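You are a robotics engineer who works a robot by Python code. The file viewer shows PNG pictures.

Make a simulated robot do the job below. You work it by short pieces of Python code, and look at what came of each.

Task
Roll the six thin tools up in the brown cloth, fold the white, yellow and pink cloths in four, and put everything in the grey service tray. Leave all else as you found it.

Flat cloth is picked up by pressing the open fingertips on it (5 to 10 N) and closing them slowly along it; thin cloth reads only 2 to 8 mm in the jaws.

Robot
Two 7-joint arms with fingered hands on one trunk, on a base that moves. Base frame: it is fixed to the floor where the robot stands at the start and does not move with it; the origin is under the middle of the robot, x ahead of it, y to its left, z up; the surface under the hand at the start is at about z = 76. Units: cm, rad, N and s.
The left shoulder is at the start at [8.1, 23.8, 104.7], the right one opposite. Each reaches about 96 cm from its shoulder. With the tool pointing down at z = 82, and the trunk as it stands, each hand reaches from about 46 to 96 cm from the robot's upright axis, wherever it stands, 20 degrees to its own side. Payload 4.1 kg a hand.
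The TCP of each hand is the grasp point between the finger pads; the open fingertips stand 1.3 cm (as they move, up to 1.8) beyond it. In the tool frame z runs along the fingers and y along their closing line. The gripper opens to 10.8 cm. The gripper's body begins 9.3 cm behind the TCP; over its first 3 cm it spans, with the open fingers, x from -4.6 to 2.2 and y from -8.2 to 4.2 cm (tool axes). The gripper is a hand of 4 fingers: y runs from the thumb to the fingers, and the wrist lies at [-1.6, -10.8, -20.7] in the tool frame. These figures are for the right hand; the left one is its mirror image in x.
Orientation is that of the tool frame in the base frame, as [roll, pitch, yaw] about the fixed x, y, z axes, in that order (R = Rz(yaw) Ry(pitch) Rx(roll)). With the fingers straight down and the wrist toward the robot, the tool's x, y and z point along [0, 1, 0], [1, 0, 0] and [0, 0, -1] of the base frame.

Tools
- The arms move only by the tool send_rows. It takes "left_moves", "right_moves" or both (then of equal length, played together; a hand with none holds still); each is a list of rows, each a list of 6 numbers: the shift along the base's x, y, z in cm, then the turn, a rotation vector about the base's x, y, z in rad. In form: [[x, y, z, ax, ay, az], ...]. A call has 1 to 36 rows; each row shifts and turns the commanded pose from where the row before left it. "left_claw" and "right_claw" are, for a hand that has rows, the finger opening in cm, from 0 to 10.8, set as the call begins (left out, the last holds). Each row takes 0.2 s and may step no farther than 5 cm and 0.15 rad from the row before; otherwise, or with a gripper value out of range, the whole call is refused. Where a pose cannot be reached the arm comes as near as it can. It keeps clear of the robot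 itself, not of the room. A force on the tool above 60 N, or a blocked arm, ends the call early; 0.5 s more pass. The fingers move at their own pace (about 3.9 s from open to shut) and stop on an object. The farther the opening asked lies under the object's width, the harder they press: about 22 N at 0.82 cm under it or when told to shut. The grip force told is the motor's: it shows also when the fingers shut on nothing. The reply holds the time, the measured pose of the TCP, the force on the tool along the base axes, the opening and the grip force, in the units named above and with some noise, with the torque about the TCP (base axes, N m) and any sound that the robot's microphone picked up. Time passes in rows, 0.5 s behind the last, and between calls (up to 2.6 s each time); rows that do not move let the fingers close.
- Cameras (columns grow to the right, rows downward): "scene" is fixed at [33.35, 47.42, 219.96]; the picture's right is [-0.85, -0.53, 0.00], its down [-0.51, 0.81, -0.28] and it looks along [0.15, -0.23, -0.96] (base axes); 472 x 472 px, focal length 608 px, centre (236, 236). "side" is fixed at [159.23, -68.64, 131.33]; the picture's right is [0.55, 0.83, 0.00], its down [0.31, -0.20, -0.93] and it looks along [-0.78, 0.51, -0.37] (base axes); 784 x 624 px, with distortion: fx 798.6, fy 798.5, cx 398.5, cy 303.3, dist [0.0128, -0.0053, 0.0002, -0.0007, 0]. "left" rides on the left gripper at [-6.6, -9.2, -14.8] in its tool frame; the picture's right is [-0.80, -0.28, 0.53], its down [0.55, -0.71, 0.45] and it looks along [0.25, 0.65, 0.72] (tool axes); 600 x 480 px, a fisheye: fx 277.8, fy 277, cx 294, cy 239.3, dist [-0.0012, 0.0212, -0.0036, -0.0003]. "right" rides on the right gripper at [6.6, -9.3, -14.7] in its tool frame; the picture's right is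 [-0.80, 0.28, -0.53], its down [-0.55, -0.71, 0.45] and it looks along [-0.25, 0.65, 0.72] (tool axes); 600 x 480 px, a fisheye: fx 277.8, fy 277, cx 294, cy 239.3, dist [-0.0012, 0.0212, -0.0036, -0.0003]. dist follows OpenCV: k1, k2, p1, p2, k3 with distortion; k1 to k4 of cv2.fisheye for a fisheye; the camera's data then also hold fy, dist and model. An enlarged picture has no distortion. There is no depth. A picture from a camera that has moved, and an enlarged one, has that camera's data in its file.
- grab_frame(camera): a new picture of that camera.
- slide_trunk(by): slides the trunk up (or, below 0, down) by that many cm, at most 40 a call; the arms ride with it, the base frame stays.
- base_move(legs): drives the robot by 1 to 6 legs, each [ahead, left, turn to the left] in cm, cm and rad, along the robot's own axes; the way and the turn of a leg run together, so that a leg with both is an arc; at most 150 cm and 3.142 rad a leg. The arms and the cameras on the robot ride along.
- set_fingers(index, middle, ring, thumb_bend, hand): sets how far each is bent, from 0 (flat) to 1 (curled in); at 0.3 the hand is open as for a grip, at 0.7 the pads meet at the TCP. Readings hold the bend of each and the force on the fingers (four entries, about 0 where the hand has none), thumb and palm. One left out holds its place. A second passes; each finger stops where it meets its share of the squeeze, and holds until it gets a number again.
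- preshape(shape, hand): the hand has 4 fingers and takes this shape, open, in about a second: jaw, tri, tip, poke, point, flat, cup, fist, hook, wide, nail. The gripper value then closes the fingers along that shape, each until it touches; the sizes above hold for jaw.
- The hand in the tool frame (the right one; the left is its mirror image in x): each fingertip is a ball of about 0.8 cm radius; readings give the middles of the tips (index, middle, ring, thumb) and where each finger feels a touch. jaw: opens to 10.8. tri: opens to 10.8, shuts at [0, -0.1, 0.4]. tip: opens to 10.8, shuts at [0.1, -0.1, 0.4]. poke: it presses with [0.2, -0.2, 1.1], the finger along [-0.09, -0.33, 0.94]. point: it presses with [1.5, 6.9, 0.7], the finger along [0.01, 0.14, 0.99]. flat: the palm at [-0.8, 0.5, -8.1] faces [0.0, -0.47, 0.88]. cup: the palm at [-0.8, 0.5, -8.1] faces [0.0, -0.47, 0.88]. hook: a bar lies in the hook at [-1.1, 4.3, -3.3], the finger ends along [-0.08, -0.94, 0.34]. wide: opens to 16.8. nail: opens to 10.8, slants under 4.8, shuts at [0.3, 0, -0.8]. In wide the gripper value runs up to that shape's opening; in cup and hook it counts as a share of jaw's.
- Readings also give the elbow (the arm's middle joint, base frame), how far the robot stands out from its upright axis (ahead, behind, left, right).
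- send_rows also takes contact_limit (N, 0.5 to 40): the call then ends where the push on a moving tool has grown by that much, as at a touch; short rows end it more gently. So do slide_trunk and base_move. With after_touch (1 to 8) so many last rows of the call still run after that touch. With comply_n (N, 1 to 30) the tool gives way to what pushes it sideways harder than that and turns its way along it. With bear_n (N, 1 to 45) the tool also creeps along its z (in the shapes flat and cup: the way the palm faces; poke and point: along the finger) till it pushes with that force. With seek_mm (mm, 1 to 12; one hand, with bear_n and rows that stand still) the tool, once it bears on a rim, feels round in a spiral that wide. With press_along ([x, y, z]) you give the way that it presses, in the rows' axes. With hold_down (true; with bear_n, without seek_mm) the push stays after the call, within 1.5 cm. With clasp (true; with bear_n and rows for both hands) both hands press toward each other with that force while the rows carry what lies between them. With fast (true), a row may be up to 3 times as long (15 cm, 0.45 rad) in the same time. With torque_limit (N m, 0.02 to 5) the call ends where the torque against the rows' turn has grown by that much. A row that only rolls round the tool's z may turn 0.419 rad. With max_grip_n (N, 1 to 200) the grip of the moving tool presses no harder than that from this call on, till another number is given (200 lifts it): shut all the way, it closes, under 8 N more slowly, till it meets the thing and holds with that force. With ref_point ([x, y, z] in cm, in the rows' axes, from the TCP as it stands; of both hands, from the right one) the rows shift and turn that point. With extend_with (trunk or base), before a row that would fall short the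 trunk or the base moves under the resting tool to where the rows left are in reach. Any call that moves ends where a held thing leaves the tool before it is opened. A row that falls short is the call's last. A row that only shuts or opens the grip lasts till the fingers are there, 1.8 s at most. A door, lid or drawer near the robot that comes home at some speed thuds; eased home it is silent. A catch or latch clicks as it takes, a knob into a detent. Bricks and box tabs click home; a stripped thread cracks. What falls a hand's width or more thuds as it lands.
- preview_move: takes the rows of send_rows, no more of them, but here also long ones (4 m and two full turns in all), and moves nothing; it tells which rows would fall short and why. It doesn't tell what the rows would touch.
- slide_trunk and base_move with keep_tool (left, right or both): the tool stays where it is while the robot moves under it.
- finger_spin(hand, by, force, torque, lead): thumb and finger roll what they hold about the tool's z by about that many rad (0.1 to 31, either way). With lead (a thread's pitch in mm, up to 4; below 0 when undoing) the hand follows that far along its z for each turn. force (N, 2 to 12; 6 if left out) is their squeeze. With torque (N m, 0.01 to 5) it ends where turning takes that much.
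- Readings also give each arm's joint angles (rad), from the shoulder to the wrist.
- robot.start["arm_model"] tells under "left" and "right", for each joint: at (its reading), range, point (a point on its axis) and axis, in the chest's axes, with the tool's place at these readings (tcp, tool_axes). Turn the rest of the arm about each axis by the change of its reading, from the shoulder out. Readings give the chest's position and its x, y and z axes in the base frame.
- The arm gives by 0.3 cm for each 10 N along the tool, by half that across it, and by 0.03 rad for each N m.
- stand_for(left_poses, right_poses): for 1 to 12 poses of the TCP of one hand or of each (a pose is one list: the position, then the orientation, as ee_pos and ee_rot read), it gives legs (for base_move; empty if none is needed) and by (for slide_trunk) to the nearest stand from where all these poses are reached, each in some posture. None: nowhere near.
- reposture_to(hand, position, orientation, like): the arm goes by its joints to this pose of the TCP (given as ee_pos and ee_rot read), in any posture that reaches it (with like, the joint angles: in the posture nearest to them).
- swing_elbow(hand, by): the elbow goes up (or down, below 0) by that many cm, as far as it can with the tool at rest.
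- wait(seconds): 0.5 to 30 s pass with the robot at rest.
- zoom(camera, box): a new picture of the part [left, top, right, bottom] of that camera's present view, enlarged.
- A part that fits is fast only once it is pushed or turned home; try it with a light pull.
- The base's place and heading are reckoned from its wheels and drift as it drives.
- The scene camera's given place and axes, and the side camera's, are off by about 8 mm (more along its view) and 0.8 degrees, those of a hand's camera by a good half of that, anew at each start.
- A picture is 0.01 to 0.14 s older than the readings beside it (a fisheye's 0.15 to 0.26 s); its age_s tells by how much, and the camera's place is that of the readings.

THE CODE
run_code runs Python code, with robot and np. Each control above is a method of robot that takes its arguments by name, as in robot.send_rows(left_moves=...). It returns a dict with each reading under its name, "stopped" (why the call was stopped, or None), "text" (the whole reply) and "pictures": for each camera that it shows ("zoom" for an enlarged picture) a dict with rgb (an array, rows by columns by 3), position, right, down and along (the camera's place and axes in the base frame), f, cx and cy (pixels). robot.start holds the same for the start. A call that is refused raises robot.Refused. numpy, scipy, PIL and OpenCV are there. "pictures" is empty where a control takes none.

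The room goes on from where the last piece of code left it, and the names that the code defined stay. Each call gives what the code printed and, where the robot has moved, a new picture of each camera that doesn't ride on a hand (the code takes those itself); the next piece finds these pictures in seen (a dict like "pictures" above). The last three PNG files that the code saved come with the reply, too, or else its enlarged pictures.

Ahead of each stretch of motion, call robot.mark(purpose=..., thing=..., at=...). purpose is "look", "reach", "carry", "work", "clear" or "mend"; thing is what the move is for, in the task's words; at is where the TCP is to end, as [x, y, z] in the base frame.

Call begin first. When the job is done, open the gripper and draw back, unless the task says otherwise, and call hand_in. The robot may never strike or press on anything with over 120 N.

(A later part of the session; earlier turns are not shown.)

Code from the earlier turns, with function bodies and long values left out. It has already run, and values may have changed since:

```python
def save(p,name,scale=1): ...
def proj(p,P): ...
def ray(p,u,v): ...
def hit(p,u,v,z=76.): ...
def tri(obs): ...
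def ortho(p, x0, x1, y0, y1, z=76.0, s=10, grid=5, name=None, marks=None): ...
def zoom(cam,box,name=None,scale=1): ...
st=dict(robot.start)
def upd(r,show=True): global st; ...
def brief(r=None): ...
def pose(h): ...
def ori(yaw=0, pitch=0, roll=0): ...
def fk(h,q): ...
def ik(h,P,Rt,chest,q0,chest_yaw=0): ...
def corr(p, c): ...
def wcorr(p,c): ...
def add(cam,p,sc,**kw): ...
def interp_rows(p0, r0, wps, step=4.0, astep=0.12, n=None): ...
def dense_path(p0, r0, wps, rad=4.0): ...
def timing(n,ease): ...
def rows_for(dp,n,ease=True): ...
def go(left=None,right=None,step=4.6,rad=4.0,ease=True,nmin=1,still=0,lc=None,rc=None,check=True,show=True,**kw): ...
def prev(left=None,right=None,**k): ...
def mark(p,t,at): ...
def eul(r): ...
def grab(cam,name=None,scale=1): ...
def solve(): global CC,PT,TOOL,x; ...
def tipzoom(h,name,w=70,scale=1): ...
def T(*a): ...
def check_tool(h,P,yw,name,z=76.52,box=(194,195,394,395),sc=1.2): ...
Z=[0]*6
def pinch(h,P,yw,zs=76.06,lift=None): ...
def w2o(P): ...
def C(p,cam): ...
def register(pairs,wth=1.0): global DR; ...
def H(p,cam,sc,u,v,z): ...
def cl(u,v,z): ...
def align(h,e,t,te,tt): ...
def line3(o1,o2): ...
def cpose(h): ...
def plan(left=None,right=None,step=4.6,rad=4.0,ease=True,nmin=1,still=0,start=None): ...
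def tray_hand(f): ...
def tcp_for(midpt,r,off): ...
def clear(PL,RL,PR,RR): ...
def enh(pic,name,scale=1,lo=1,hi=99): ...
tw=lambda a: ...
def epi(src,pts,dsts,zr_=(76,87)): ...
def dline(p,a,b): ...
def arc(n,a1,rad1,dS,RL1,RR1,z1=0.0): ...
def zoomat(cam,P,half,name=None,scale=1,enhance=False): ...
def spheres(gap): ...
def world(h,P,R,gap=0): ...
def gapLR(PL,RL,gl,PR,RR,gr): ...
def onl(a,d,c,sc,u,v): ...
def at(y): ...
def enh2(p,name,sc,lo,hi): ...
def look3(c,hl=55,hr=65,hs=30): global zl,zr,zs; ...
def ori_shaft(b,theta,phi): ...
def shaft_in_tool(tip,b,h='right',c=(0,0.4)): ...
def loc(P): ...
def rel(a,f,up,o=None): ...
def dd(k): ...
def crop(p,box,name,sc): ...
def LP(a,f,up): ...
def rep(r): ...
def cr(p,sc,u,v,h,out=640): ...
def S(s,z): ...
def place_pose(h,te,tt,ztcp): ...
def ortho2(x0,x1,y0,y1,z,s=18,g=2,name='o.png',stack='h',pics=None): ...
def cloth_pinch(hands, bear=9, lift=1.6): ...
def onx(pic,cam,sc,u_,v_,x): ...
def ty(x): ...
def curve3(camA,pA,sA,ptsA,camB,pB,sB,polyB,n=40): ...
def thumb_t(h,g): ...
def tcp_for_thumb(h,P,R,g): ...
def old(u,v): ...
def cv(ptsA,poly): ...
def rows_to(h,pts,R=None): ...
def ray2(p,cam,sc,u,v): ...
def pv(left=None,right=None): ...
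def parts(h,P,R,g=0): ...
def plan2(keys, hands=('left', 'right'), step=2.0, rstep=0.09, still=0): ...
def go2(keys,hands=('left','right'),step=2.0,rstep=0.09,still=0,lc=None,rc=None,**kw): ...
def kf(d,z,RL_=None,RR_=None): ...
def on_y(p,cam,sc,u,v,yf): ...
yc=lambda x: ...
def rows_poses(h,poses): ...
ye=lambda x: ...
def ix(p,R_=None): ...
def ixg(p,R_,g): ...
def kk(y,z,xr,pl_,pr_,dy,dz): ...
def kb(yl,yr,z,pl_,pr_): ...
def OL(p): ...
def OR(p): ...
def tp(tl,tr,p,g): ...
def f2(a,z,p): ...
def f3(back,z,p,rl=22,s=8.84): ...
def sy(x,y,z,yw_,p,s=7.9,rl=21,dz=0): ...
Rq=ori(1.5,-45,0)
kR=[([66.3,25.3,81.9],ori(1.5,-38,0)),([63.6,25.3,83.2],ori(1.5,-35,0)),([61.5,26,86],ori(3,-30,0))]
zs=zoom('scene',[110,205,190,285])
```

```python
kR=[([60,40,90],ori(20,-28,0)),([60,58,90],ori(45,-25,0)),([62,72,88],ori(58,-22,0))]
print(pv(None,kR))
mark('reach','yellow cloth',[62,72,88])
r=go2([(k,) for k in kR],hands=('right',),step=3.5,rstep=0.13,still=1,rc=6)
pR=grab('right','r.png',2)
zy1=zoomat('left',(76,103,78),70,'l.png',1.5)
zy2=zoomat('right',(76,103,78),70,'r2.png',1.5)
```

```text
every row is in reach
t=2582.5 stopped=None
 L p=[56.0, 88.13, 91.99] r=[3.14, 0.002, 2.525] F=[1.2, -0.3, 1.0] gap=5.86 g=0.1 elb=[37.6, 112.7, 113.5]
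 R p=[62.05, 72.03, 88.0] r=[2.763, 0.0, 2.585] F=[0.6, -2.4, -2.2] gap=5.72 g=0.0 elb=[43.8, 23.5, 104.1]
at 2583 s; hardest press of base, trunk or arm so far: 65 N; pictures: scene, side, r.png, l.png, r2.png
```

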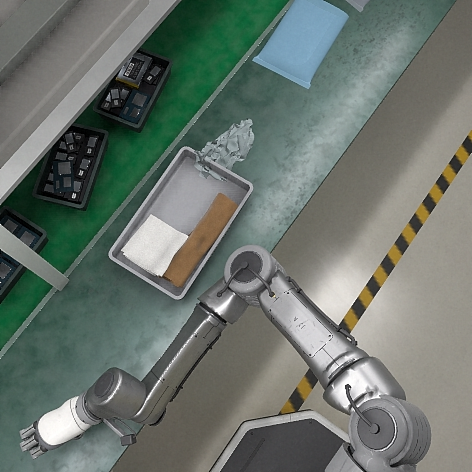

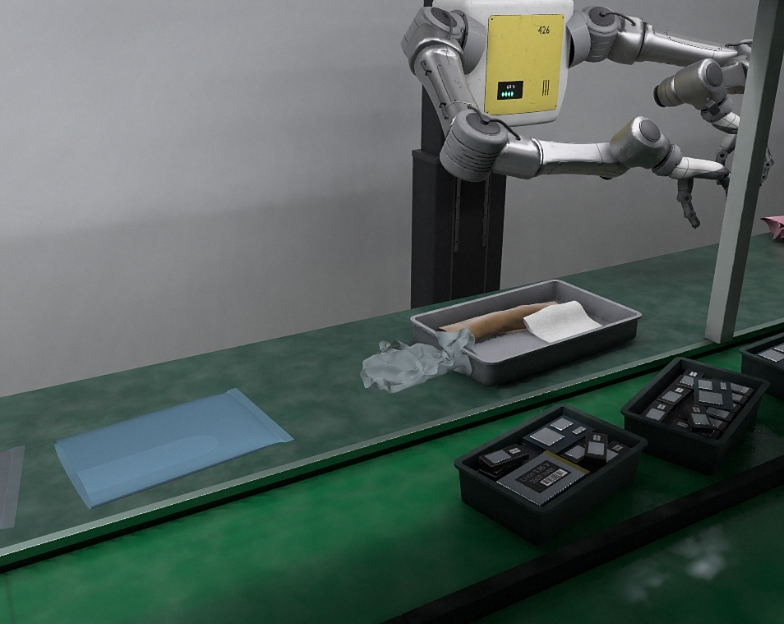

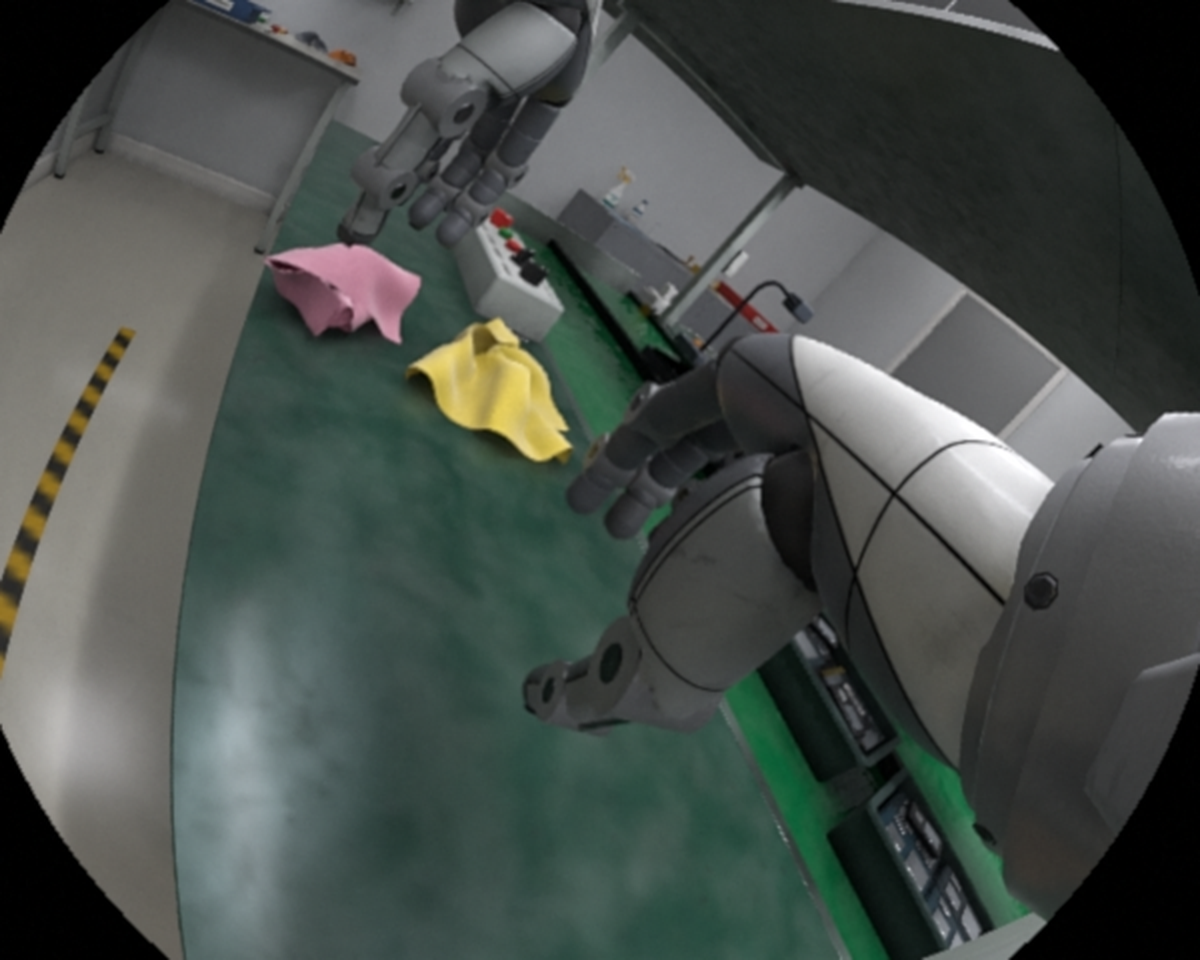

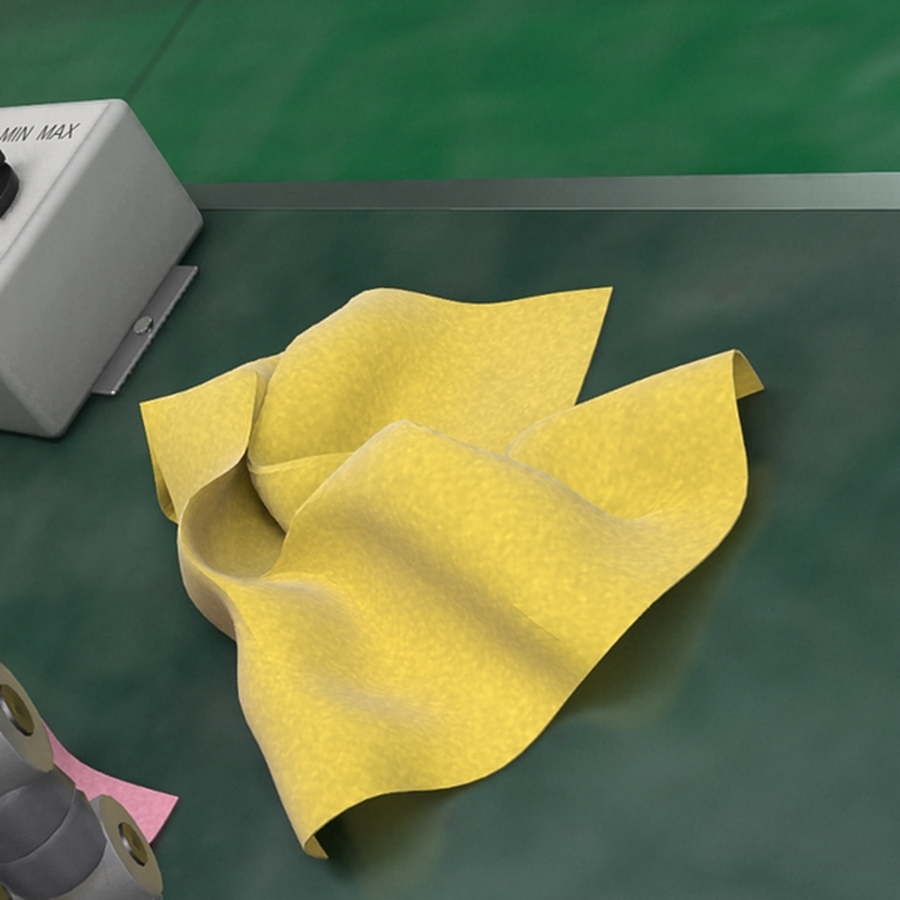

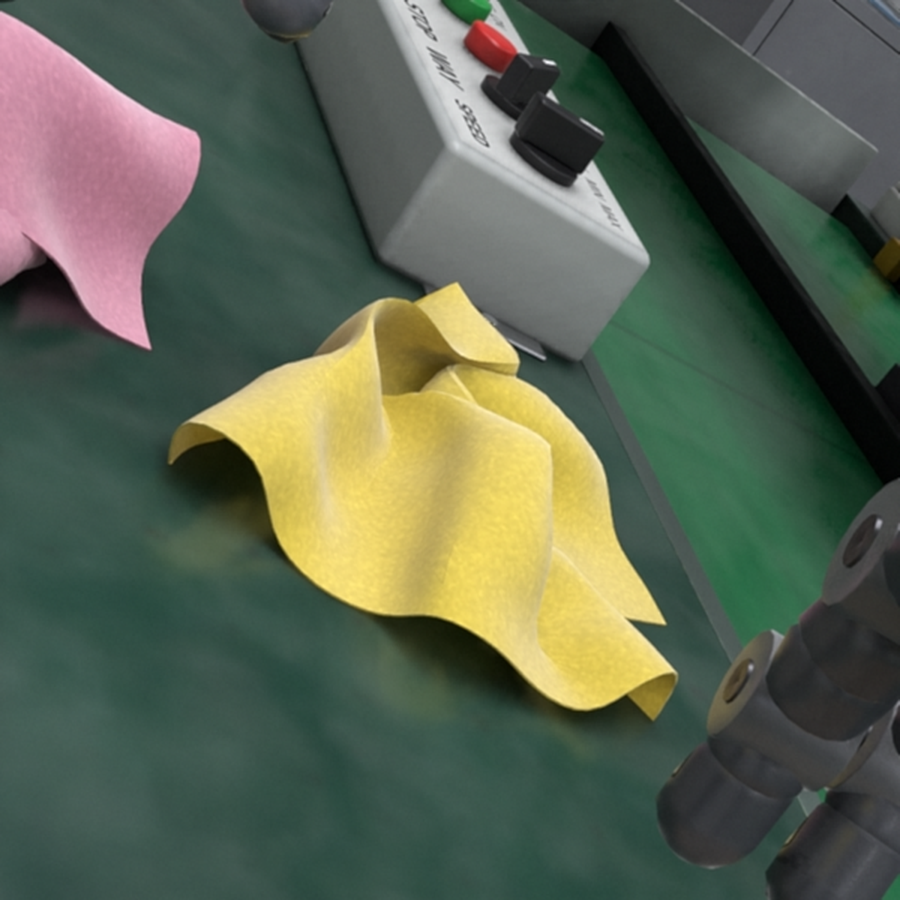

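```python
def T2(a,b): return T(('left',zy1,1.5,*a),('right',zy2,1.5,*b))
for n,a,b in [('A',(327,858),(170,463)),('B',(765,388),(654,720)),('Bpk',(735,351),(677,678)),('C',(612,288),(666,624)),('D',(140,403),(457,283))]:
    print(n,T2(a,b))
eA=[(327,858),(306,850),(315,835),(335,815),(365,798),(410,792),(460,787),(500,771),(540,735),(580,686),(620,640),(660,597),(700,565),(730,535),(748,490),(743,430),(734,380),(735,351),(750,362),(765,388)]
eB=[(170,463),(170,445),(180,427),(205,424),(235,443),(260,475),(272,525),(295,568),(335,598),(385,614),(430,616),(470,631),(510,663),(545,695),(580,711),(615,702),(645,685),(670,673),(677,678),(670,698),(654,720)]
out=curve3('left',zy1,1.5,eA,'right',zy2,1.5,eB,400); print(out)
zp=zoomat('right',(61,108,78),55,'p.png',1.5)
```

```text
A (array([ 66.13, 101.03,  76.16]), array([0.12, 0.12]))
B (array([81.89, 96.03, 76.23]), array([0.13, 0.13]))
Bpk (array([81.65, 96.28, 77.86]), array([0.1, 0.1]))
C (array([ 85.19, 102.06,  76.27]), array([0.12, 0.12]))
D (array([ 77.17, 113.26,  80.01]), array([0.13, 0.13]))
(327, 858) (array([65.3, 98.8, 78.9]), 0.0, (207, 425))
(306, 850) (array([ 66.4, 102.1,  75.7]), 0.0, (170, 459))
(315, 835) (array([ 66. , 100.1,  78.2]), 0.0, (211, 428))
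(335, 815) (array([66.7, 99.9, 78.1]), 0.0, (235, 443))
(365, 798) (array([67.6, 99.7, 77.7]), 0.0, (256, 470))
(410, 792) (array([68.4, 99.3, 76.7]), 0.0, (270, 517))
(460, 787) (array([69.1, 98.4, 76.2]), 0.0, (290, 559))
(500, 771) (array([69.8, 97.5, 76.2]), 0.0, (318, 585))
(540, 735) (array([70.9, 96.8, 76.4]), 0.0, (362, 606))
(580, 686) (array([72. , 95.9, 77.3]), 0.0, (419, 615))
(620, 640) (array([73.2, 95.2, 77.8]), 0.0, (469, 630))
(660, 597) (array([74.8, 95.1, 77.3]), 0.0, (507, 660))
(700, 565) (array([76.1, 94.8, 76.9]), 0.0, (538, 688))
(730, 535) (array([77. , 94.5, 76.9]), 0.0, (566, 704))
(748, 490) (array([78. , 94.4, 77.3]), 0.0, (602, 705))
(743, 430) (array([79.2, 94.8, 78. ]), 0.0, (641, 687))
(734, 380) (array([80.4, 95.5, 78.4]), 0.0, (669, 673))
(735, 351) (array([82.6, 97. , 76.8]), 0.08, (671, 694))
(750, 362) (array([81.7, 96. , 77.4]), 0.11, (671, 693))
(765, 388) (array([80.5, 94.9, 78. ]), 0.02, (670, 696))
[(array([65.3, 98.8, 78.9]), 0.0, (207, 425)), (array([ 66.4, 102.1,  75.7]), 0.0, (170, 459)), (array([ 66. , 100.1,  78.2]), 0.0, (211, 428)), (array([66.7, 99.9, 78.1]), 0.0, (235, 443)), (array([67.6, 99.7, 77.7]), 0.0, (256, 470)), (array([68.4, 99.3, 76.7]), 0.0, (270, 517)), (array([69.1, 98.4, 76.2]), 0.0, (290, 559)), (array([69.8, 97.5, 76.2]), 0.0, (318, 585)), (array([70.9, 96.8, 76.4]), 0.0, (362, 606)), (array([72. , 95.9, 77.3]), 0.0, (419, 615)), (array([73.2, 95.2, 77.8]), 0.0, (469, 630)), (array([74.8, 95.1, 77.3]), 0.0, (507, 660)), (array([76.1, 94.8, 76.9]), 0.0, (538, 688)), (array([77. , 94.5, 76.9]), 0.0, (566, 704)), (array([78. , 94.4, 77.3]), 0.0, (602, 705)), (array([79.2, 94.8, 78. ]), 0.0, (641, 687)), (array([80.4, 95.5, 78.4]), 0.0, (669, 673)), (array([82.6, 97. , 76.8]), 0.08, (671, 694)), (array([81.7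, 96. , 77.4]), 0.11, (671, 693)), (array([80.5, 94.9, 78. ]), 0.02, (670, 696))]
at 2583 s; hardest press of base, trunk or arm so far: 65 N; pictures: p.png
```

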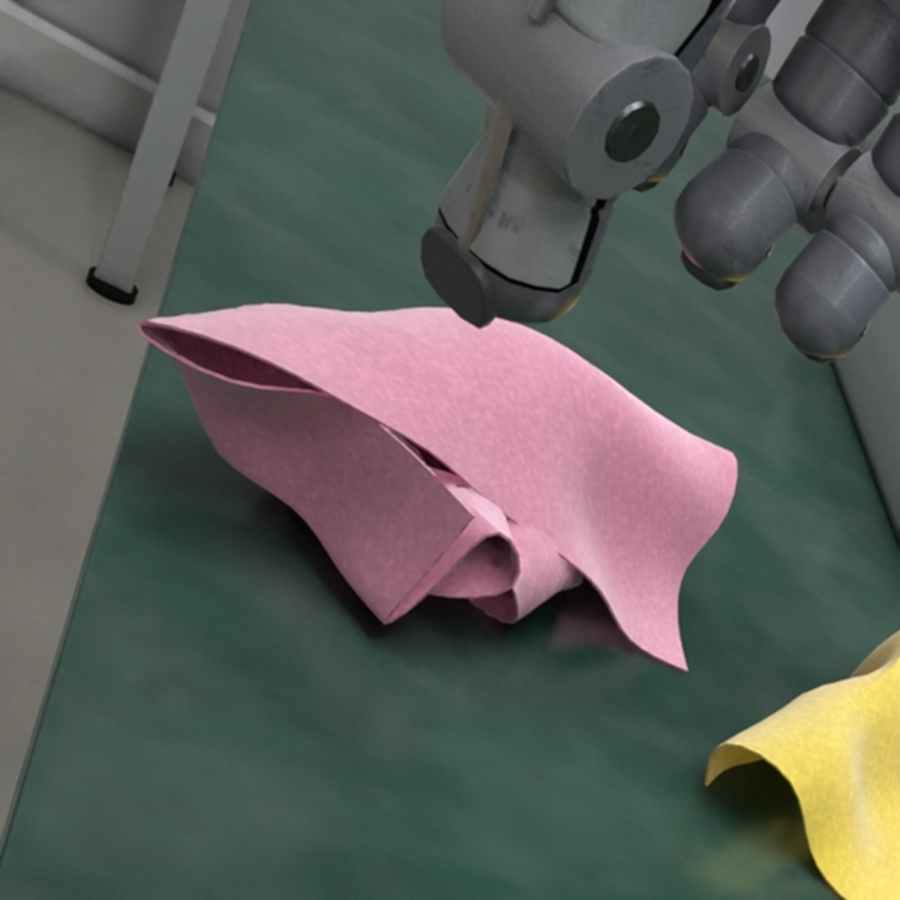

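```python
for yw_ in (65,55):
    Ra=ori(yw_,-40,0); d=np.array([np.cos(np.radians(65)),np.sin(np.radians(65)),0])
    e=np.array([66.5,100.0,77.15])
    k=[(tcp_for_thumb('left',e-5*d+[0,0,3],Ra,7),Ra),(tcp_for_thumb('left',e-2.2*d,Ra,7),Ra),(tcp_for_thumb('left',e+1.5*d,Ra,7),Ra)]
    print(yw_,k[-1][0],pv(k,None)); a,ra=world('left',*k[-1],7); print(np.sort(a[:,2]-ra)[:4], gapLR(*k[0],7,*cpose('right'),6))
```

```text
65 [ 68.84092515 104.02983101  80.17772496] every row is in reach
[76.31615981 77.18889947 78.92549991 82.47340873] (2.5, 15, 1)
55 [ 69.27869679 103.69284505  80.17772496] every row is in reach
[76.31615981 77.18889947 78.92549991 82.47340873] (2.6, 15, 1)
at 2583 s; hardest press of base, trunk or arm so far: 65 N; pictures: scene, side
```

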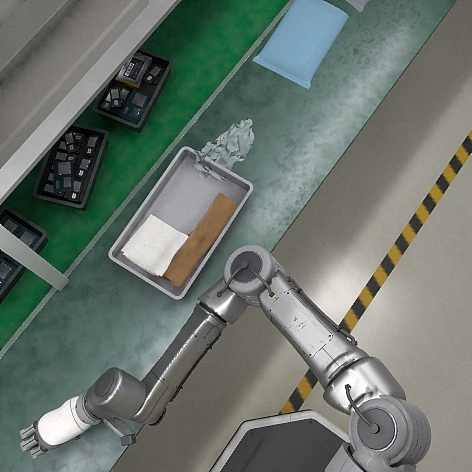

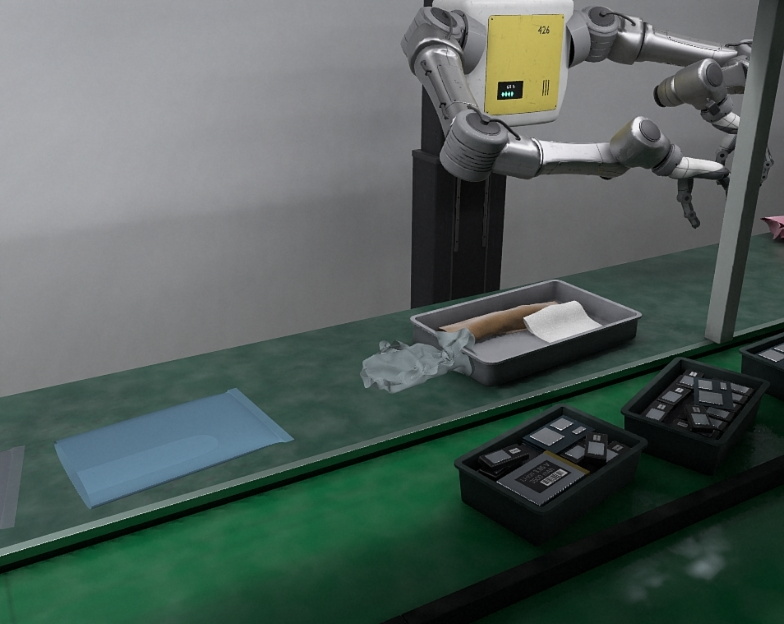

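```python
Ra=ori(62,-40,0); d=np.array([np.cos(np.radians(65)),np.sin(np.radians(65)),0]); e=np.array([66.5,100.0,77.1])
kL=[([61,94,87],ori(58,-22,0)),(tcp_for_thumb('left',e-5*d+[0,0,2],Ra,7),Ra),(tcp_for_thumb('left',e-1.8*d,Ra,7),Ra)]
kR=[([60,62,90],ori(58,-20,-8)),([58,57,91],ori(58,-15,-15)),([57,55,91],ori(58,-12,-20))]
print([gapLR(*a,7,*b,6) for a,b in zip(kL,kR)])
mark('reach','yellow cloth',kL[-1][0])
r=go2(list(zip(kL,kR)),step=2.0,still=1,lc=7)
print(r['left_fingertips'])
zy3=zoomat('left',(67,101,77.5),60,'l.png',1.5)
zy4=zoomat('right',(67,101,77.5),45,'r.png',1.5)
```

```text
[(9.6, 15, 2), (13.0, 14, 2), (17.4, 14, 2)]
t=2585.8 stopped=None
 L p=[67.55, 100.88, 80.1] r=[2.44, -0.001, 2.654] F=[4.9, -1.4, 0.6] gap=6.77 g=0.1 elb=[44.6, 104.7, 112.6]
 R p=[57.06, 54.92, 91.0] r=[2.912, 0.342, 2.503] F=[1.0, -1.1, -1.5] gap=5.72 g=0.0 elb=[38.8, 11.8, 109.6]
[[-0.9, 4.21, 0.42], [0.98, 4.17, 0.38], [2.78, 4.29, 0.01], [0.56, -4.32, 0.23]]
at 2586 s; hardest press of base, trunk or arm so far: 65 N; pictures: scene, side, l.png, r.png
```

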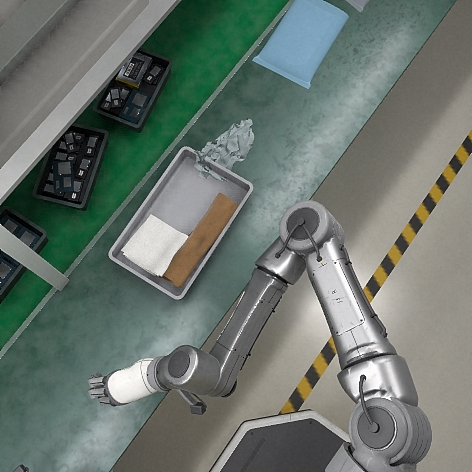

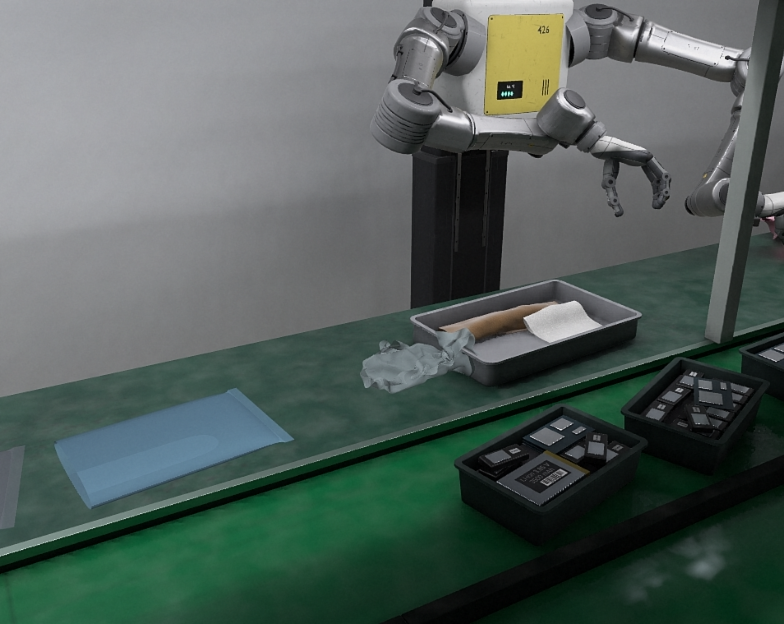

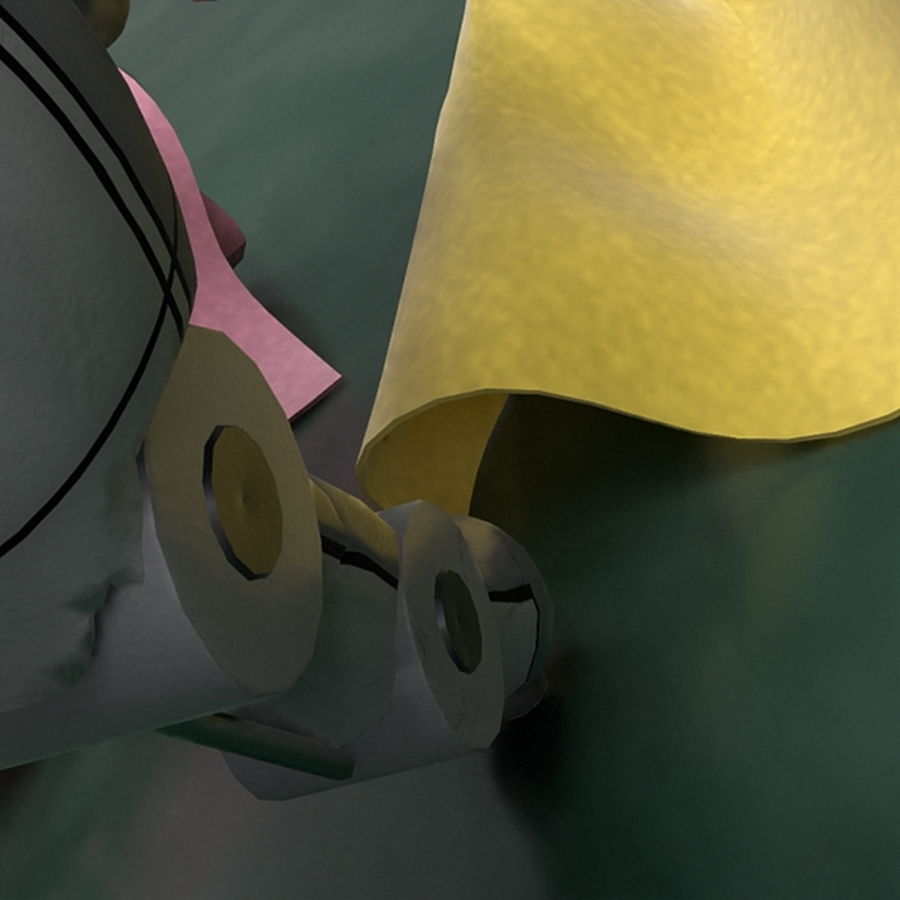

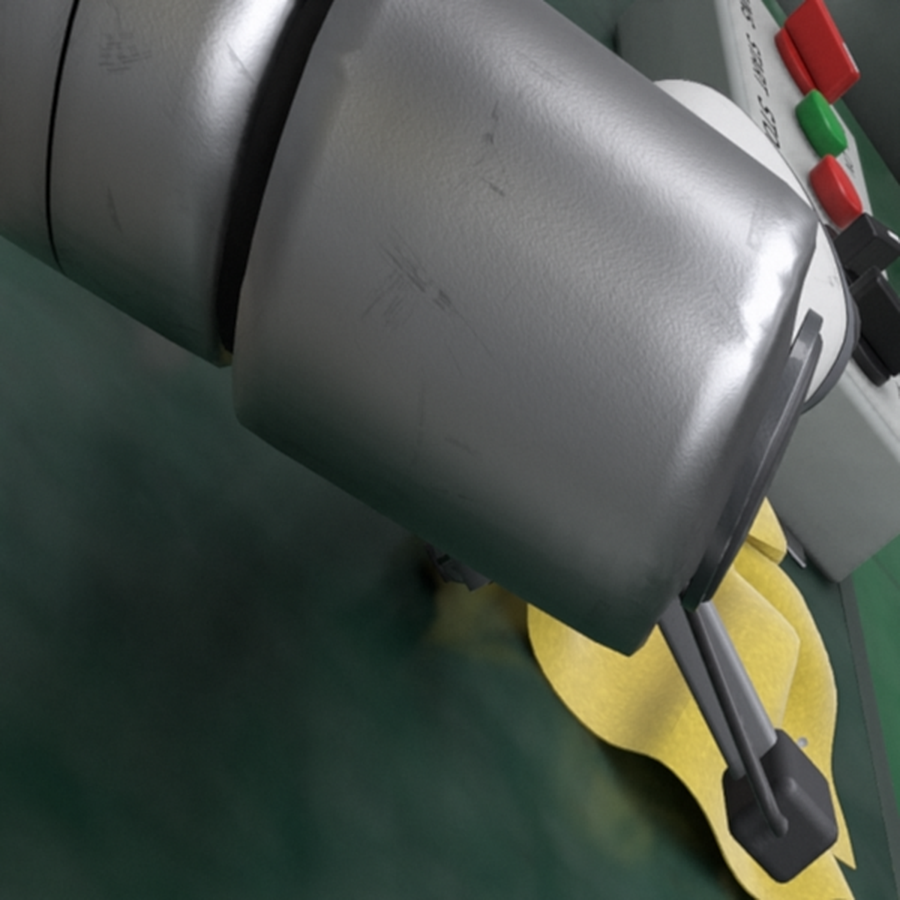

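```python
print(H(zy3,'left',1.5,470,512,76.2),H(zy3,'left',1.5,480,450,76.2),H(zy3,'left',1.5,505,397,76.2))
_=curve3('left',zy3,1.5,[(372,505),(358,472),(380,435),(420,408),(480,390),(540,393),(620,410),(700,433)],'right',zy2,1.5,eB[:10],400)
_=curve3('left',zy3,1.5,[(358,472),(380,435),(420,408),(480,390),(540,393),(620,410),(700,433)],'left',zy1,1.5,eA[:8],400)
PL,RL=cpose('left'); print(PL+RL.apply(st['left_fingertips'][3]))
```

```text
[ 66.61651555 101.29258265  76.2       ] [ 67.17603124 102.19535745  76.2       ] [ 67.82799727 102.75958365  76.2       ]
(372, 505) (array([ 65.8, 101.3,  77. ]), 0.0, (176, 433))
(358, 472) (array([ 65.9, 101. ,  77.5]), 0.0, (189, 425))
(380, 435) (array([ 66.4, 101.4,  77.5]), 0.0, (202, 424))
(420, 408) (array([ 67. , 102.5,  76.9]), 0.0, (204, 424))
(480, 390) (array([ 67.9, 105. ,  75.4]), 0.0, (196, 425))
(540, 393) (array([ 68.9, 108.2,  73.2]), 0.0, (178, 430))
(620, 410) (array([ 70.1, 110.4,  71. ]), 0.0, (170, 455))
(700, 433) (array([68.7, 99. , 76.4]), 0.0, (276, 534))
(358, 472) (array([ 65.9, 100.4,  77.8]), 0.0, (309, 844))
(380, 435) (array([ 66.3, 100.1,  78.1]), 0.0, (321, 828))
(420, 408) (array([66.8, 99.9, 78.1]), 0.0, (335, 814))
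(480, 390) (array([67.3, 99.6, 78. ]), 0.0, (358, 801))
(540, 393) (array([67.7, 99.3, 77.7]), 0.0, (380, 795))
(620, 410) (array([68.2, 99.1, 77.1]), 0.0, (405, 792))
(700, 433) (array([68.8, 99.1, 76.3]), 0.0, (425, 790))
[65.57628886 98.35975137 77.13660479]
at 2586 s; hardest press of base, trunk or arm so far: 65 N; pictures: none, as the robot has not moved
```

```python
Ra=ori(56,-40,0)
kL=[(tcp_for_thumb('left',[66.65,99.9,77.08],Ra,7),Ra),(tcp_for_thumb('left',[67.6,101.1,77.15],Ra,7),Ra),(tcp_for_thumb('left',[67.7,101.6,79.0],Ra,7),Ra)]
mark('reach','yellow cloth',kL[-1][0])
r=go2([(k,) for k in kL],hands=('left',),step=0.8,still=1)
zy3=zoomat('left',(67.5,101.5,79),70,'l.png',1.5)
```

```text
t=2587.8 stopped=None
 L p=[69.83, 103.98, 82.0] r=[2.445, 0.004, 2.552] F=[3.1, 0.3, -1.6] gap=6.77 g=0.0 elb=[42.7, 107.8, 114.4]
 R p=[57.07, 54.96, 90.99] r=[2.914, 0.341, 2.504] F=[1.0, -1.0, -1.5] gap=5.72 g=0.0 elb=[38.8, 11.8, 109.6]
at 2588 s; hardest press of base, trunk or arm so far: 65 N; pictures: scene, side, l.png
```

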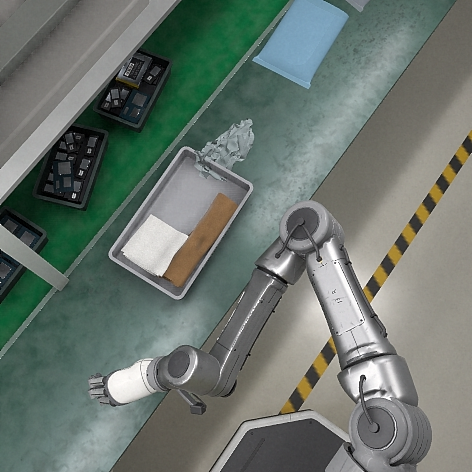

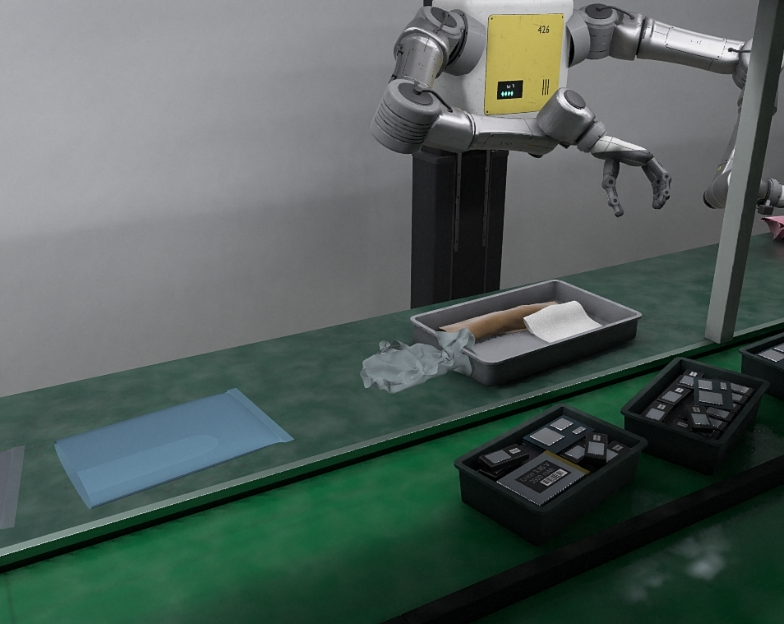

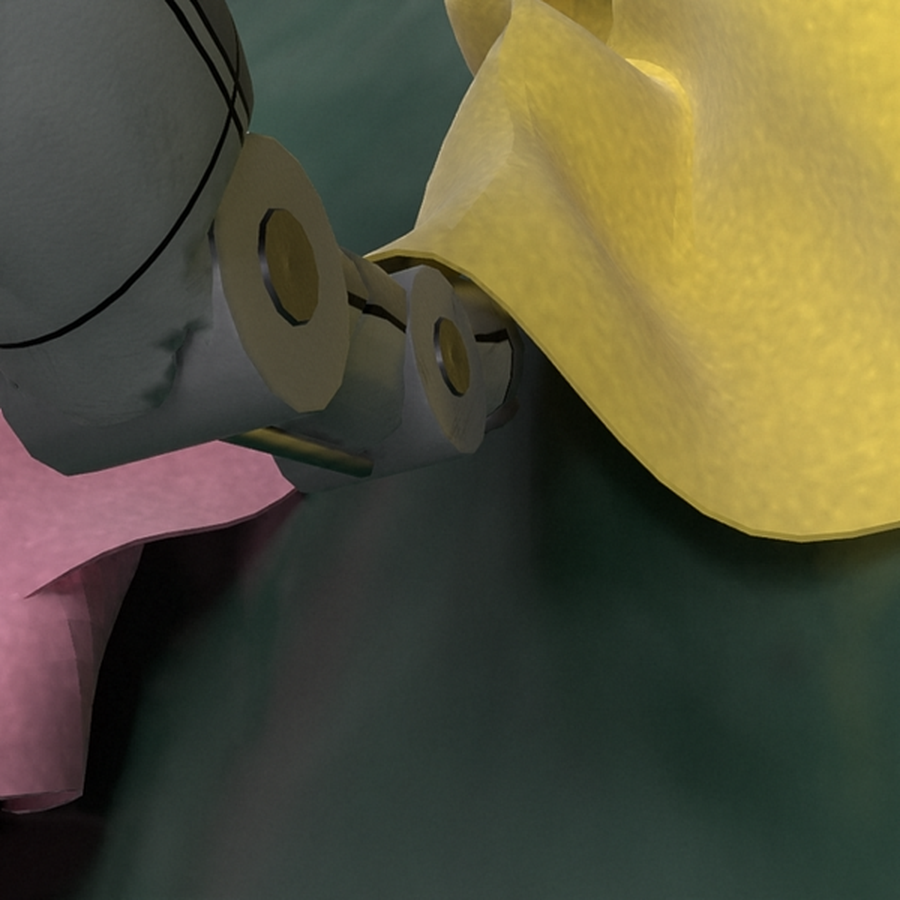

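```python
def close_thumb(h,g,extra=(0,0,0),tail=5):
    P,R_=cpose(h); th=P+R_.apply(thumb_t(h,g)); P1=tcp_for_thumb(h,th,R_,0)+np.array(extra,float)
    n=int(round(g/10.8*3.9/0.2)); rows=[list((P1-P)/n)+[0,0,0]]*n+[Z]*tail
    r=upd(robot.send_rows(**{h+'_moves':rows,h+'_claw':0}),True); print(r[h+'_fingertips']); return r
r=close_thumb('left',7,(0.15,0.25,0.3))
zy3=zoomat('left',cpose('left')[0],90,'l.png',1.5)
```

```text
t=2591.9 stopped=None
 L p=[68.12, 102.31, 80.07] r=[2.443, 0.004, 2.552] F=[4.3, 1.0, 0.3] gap=0.0 g=22.0 elb=[43.0, 107.0, 112.7]
 R p=[57.06, 54.96, 91.0] r=[2.913, 0.342, 2.504] F=[0.8, -1.6, -1.6] gap=5.72 g=0.1 elb=[38.8, 11.8, 109.6]
[[-0.77, 0.08, 0.35], [0.76, 0.25, 0.63], [2.81, -0.04, -0.05], [-0.11, -1.06, 0.45]]
at 2592 s; hardest press of base, trunk or arm so far: 65 N; pictures: scene, side, l.png
```

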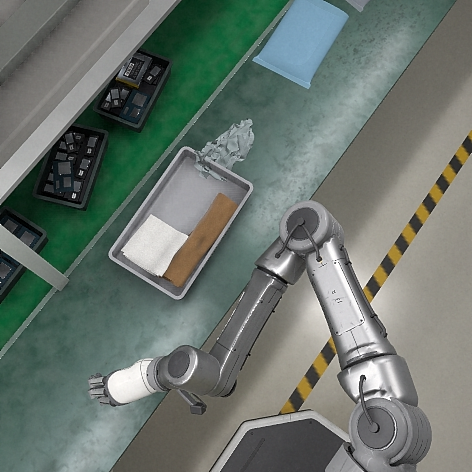

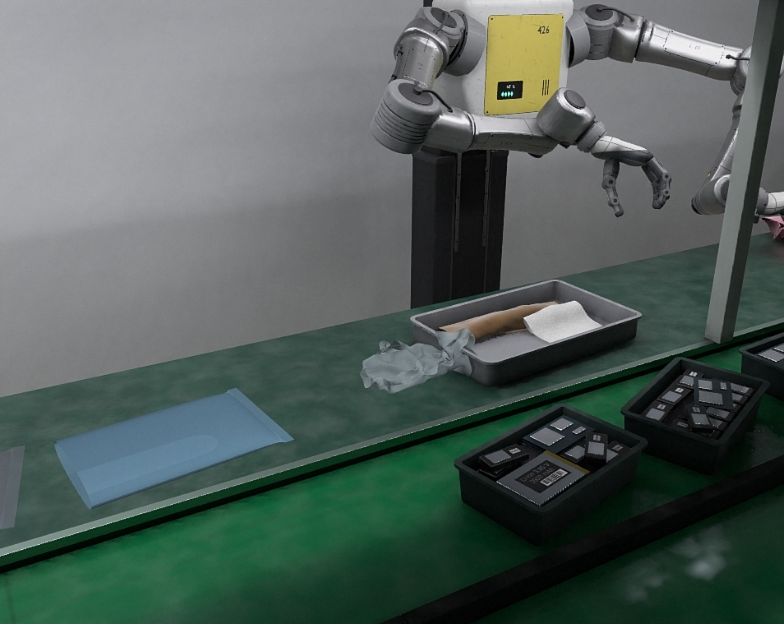

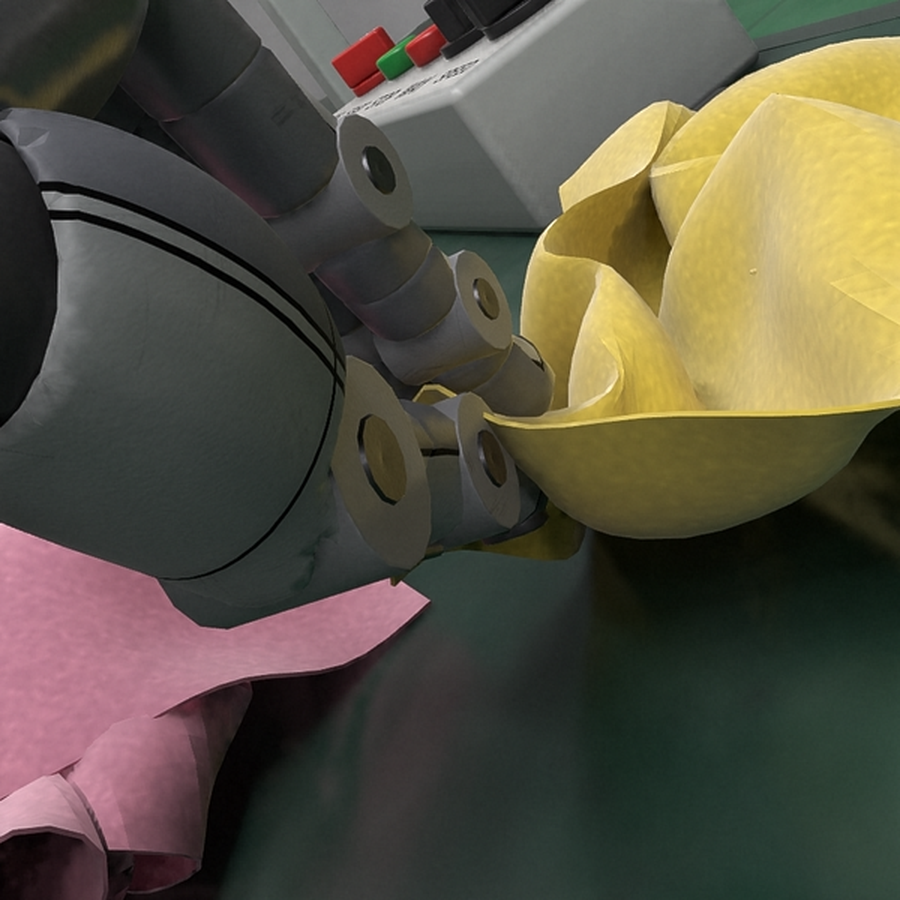

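```python
kL=[([68,96,88],ori(48,-32,0)),([69,85,103],ori(-5,-12,18)),([71,73,111],ori(-62,0,38)),([72,66,111],ori(-90,0,44))]
print(pv(kL,None))
mark('carry','yellow cloth',kL[-1][0])
r=go2([(k,) for k in kL],hands=('left',),step=2.2,rstep=0.11,still=3)
r=upd(robot.wait(seconds=1.0),False)
pL=grab('left','l.png',2); pR=grab('right','r.png',2); zs_=zoomat('side',(71,66,95),110,'s.png',1)
```

```text
every row is in reach
t=2599.4 stopped=None
 L p=[72.05, 65.94, 111.03] r=[-3.137, -0.766, -0.007] F=[3.9, 2.9, 0.5] gap=0.0 g=22.3 elb=[41.2, 104.0, 138.7]
 R p=[57.0, 54.86, 90.99] r=[2.912, 0.341, 2.503] F=[1.3, -1.5, -1.7] gap=5.72 g=0.0 elb=[38.8, 11.8, 109.5]
at 2601 s; hardest press of base, trunk or arm so far: 65 N; pictures: scene, side, l.png, r.png, s.png
```

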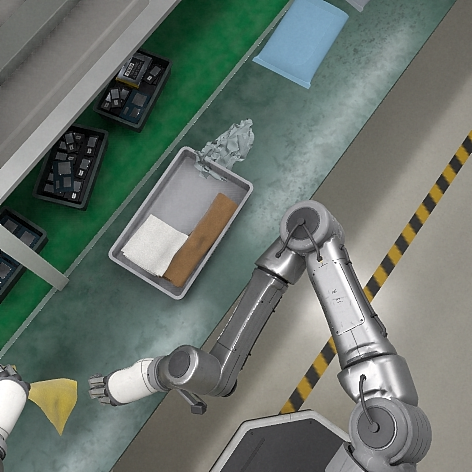

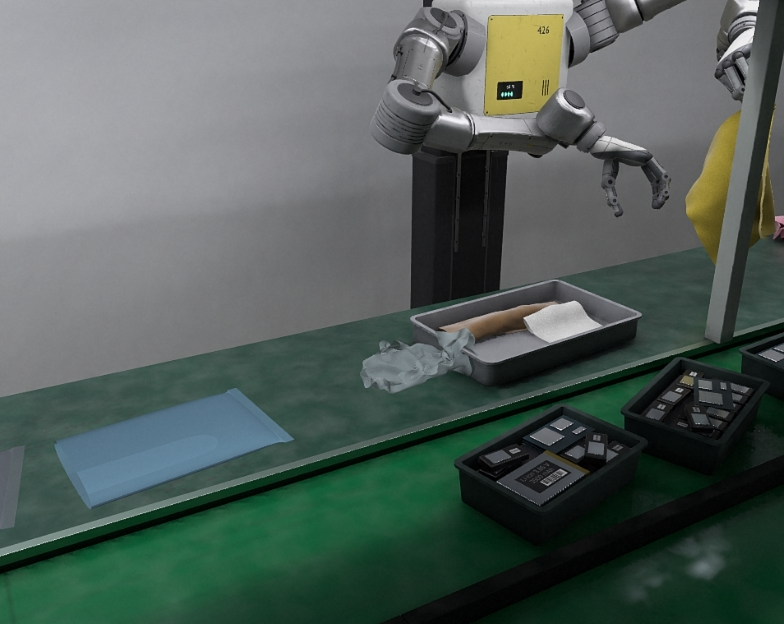

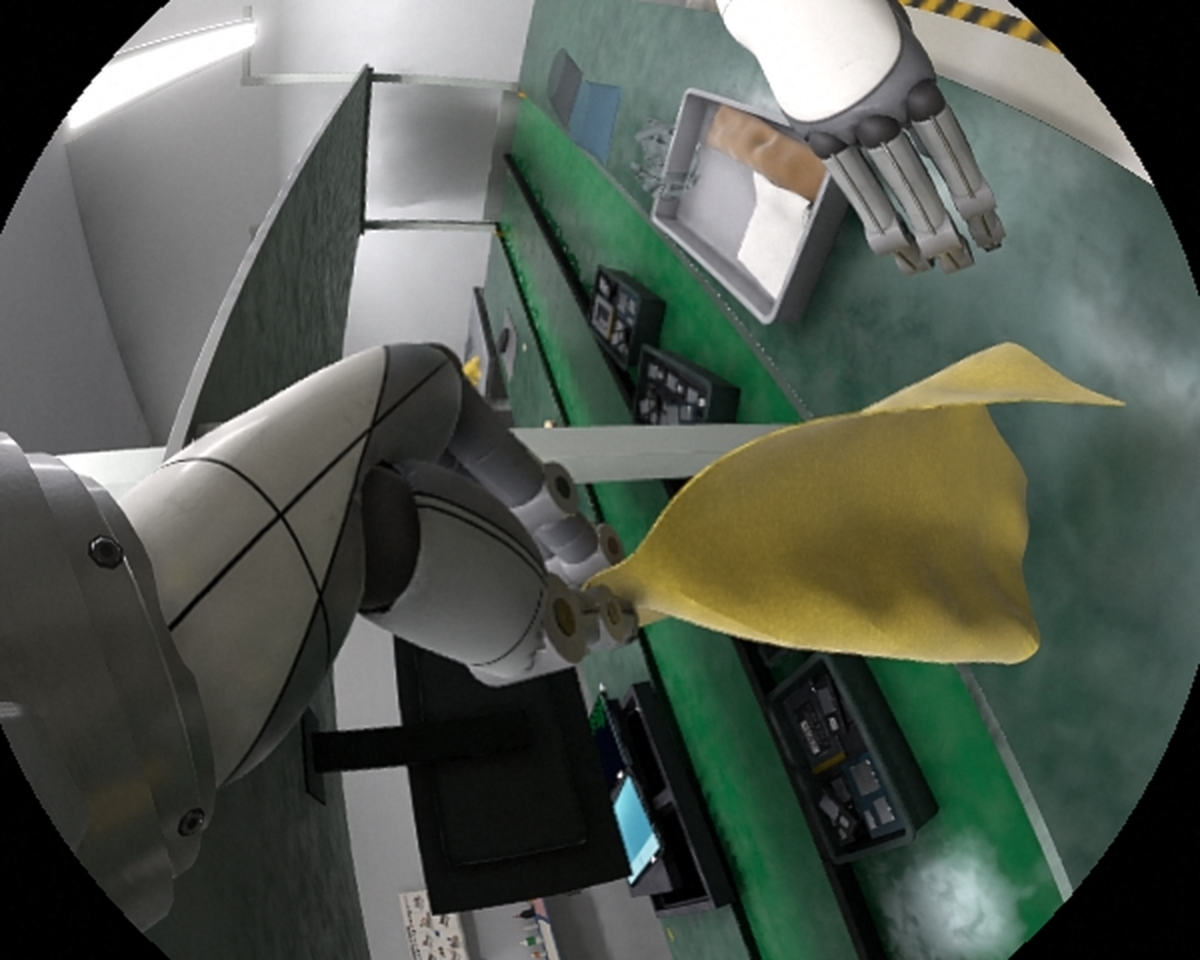

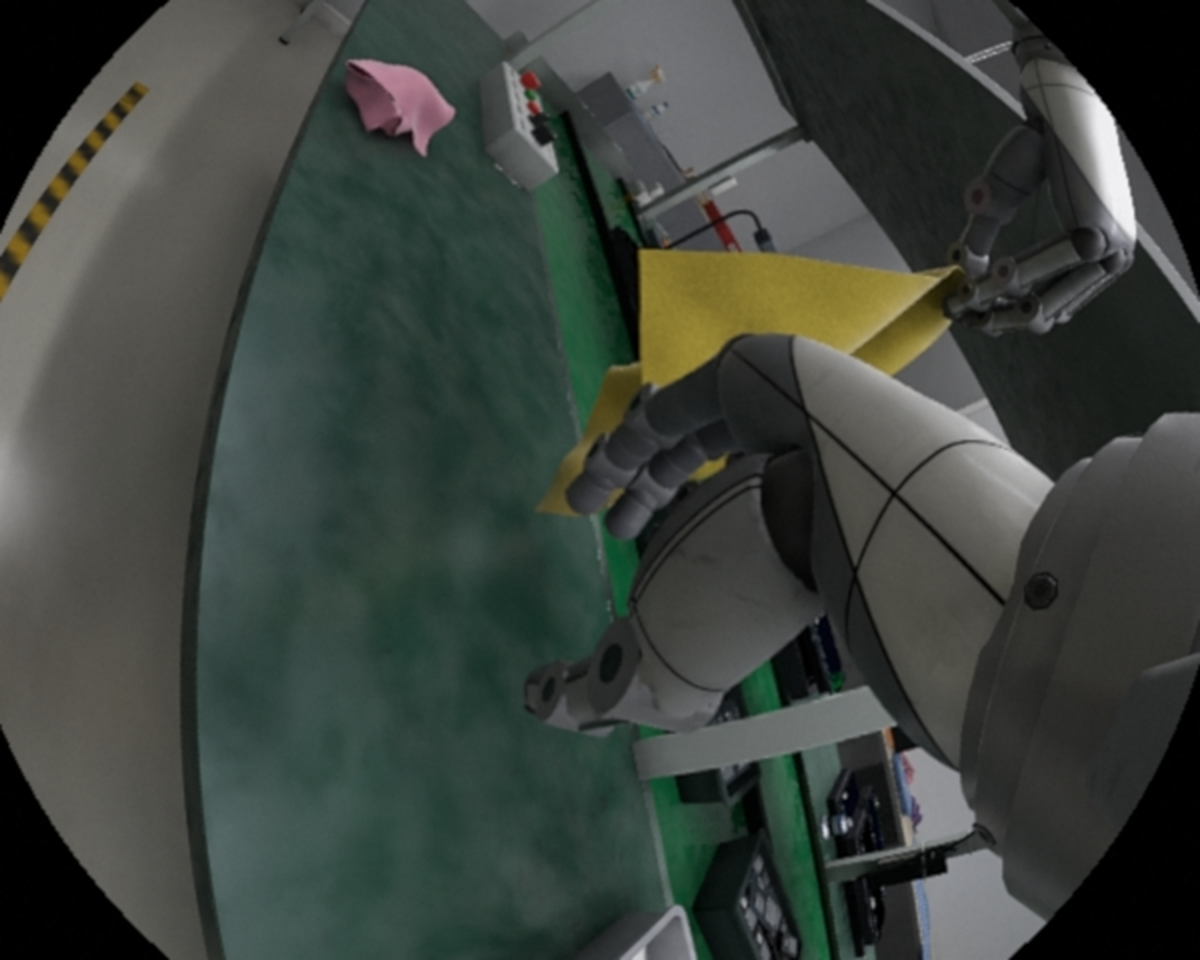

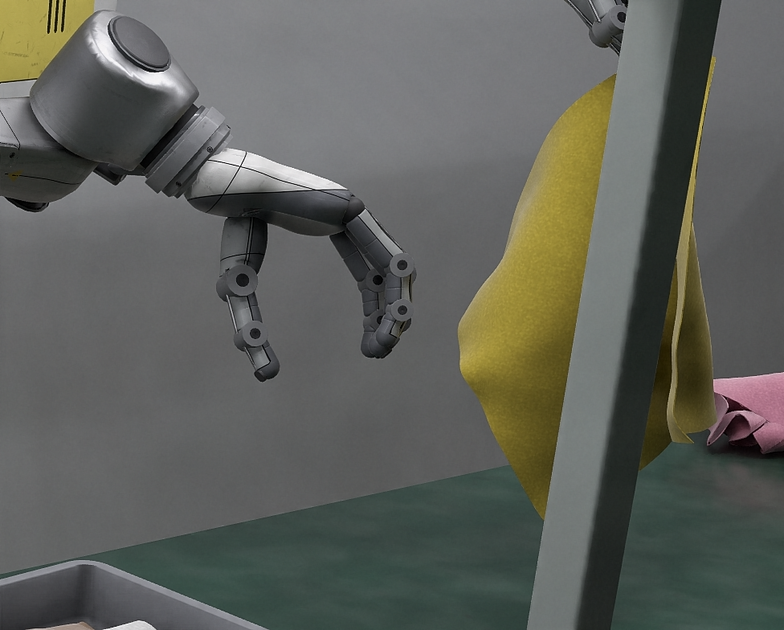

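```python
X,e_=T(('left',pL,2,1125,403),('right',pR,2,640,250)); print(X,e_, np.linalg.norm(X-cpose('left')[0]))
za=zoomat('left',X,75,'l.png',1.5); zb=zoomat('right',X,75,'r.png',1.5); zc=zoomat('scene',X+[4,-3,3],45,'s.png',1.7)
```

```text
[60.11 69.98 95.82] [0.25 0.25] 19.75217962656274
at 2601 s; hardest press of base, trunk or arm so far: 65 N; pictures: l.png, r.png, s.png
```

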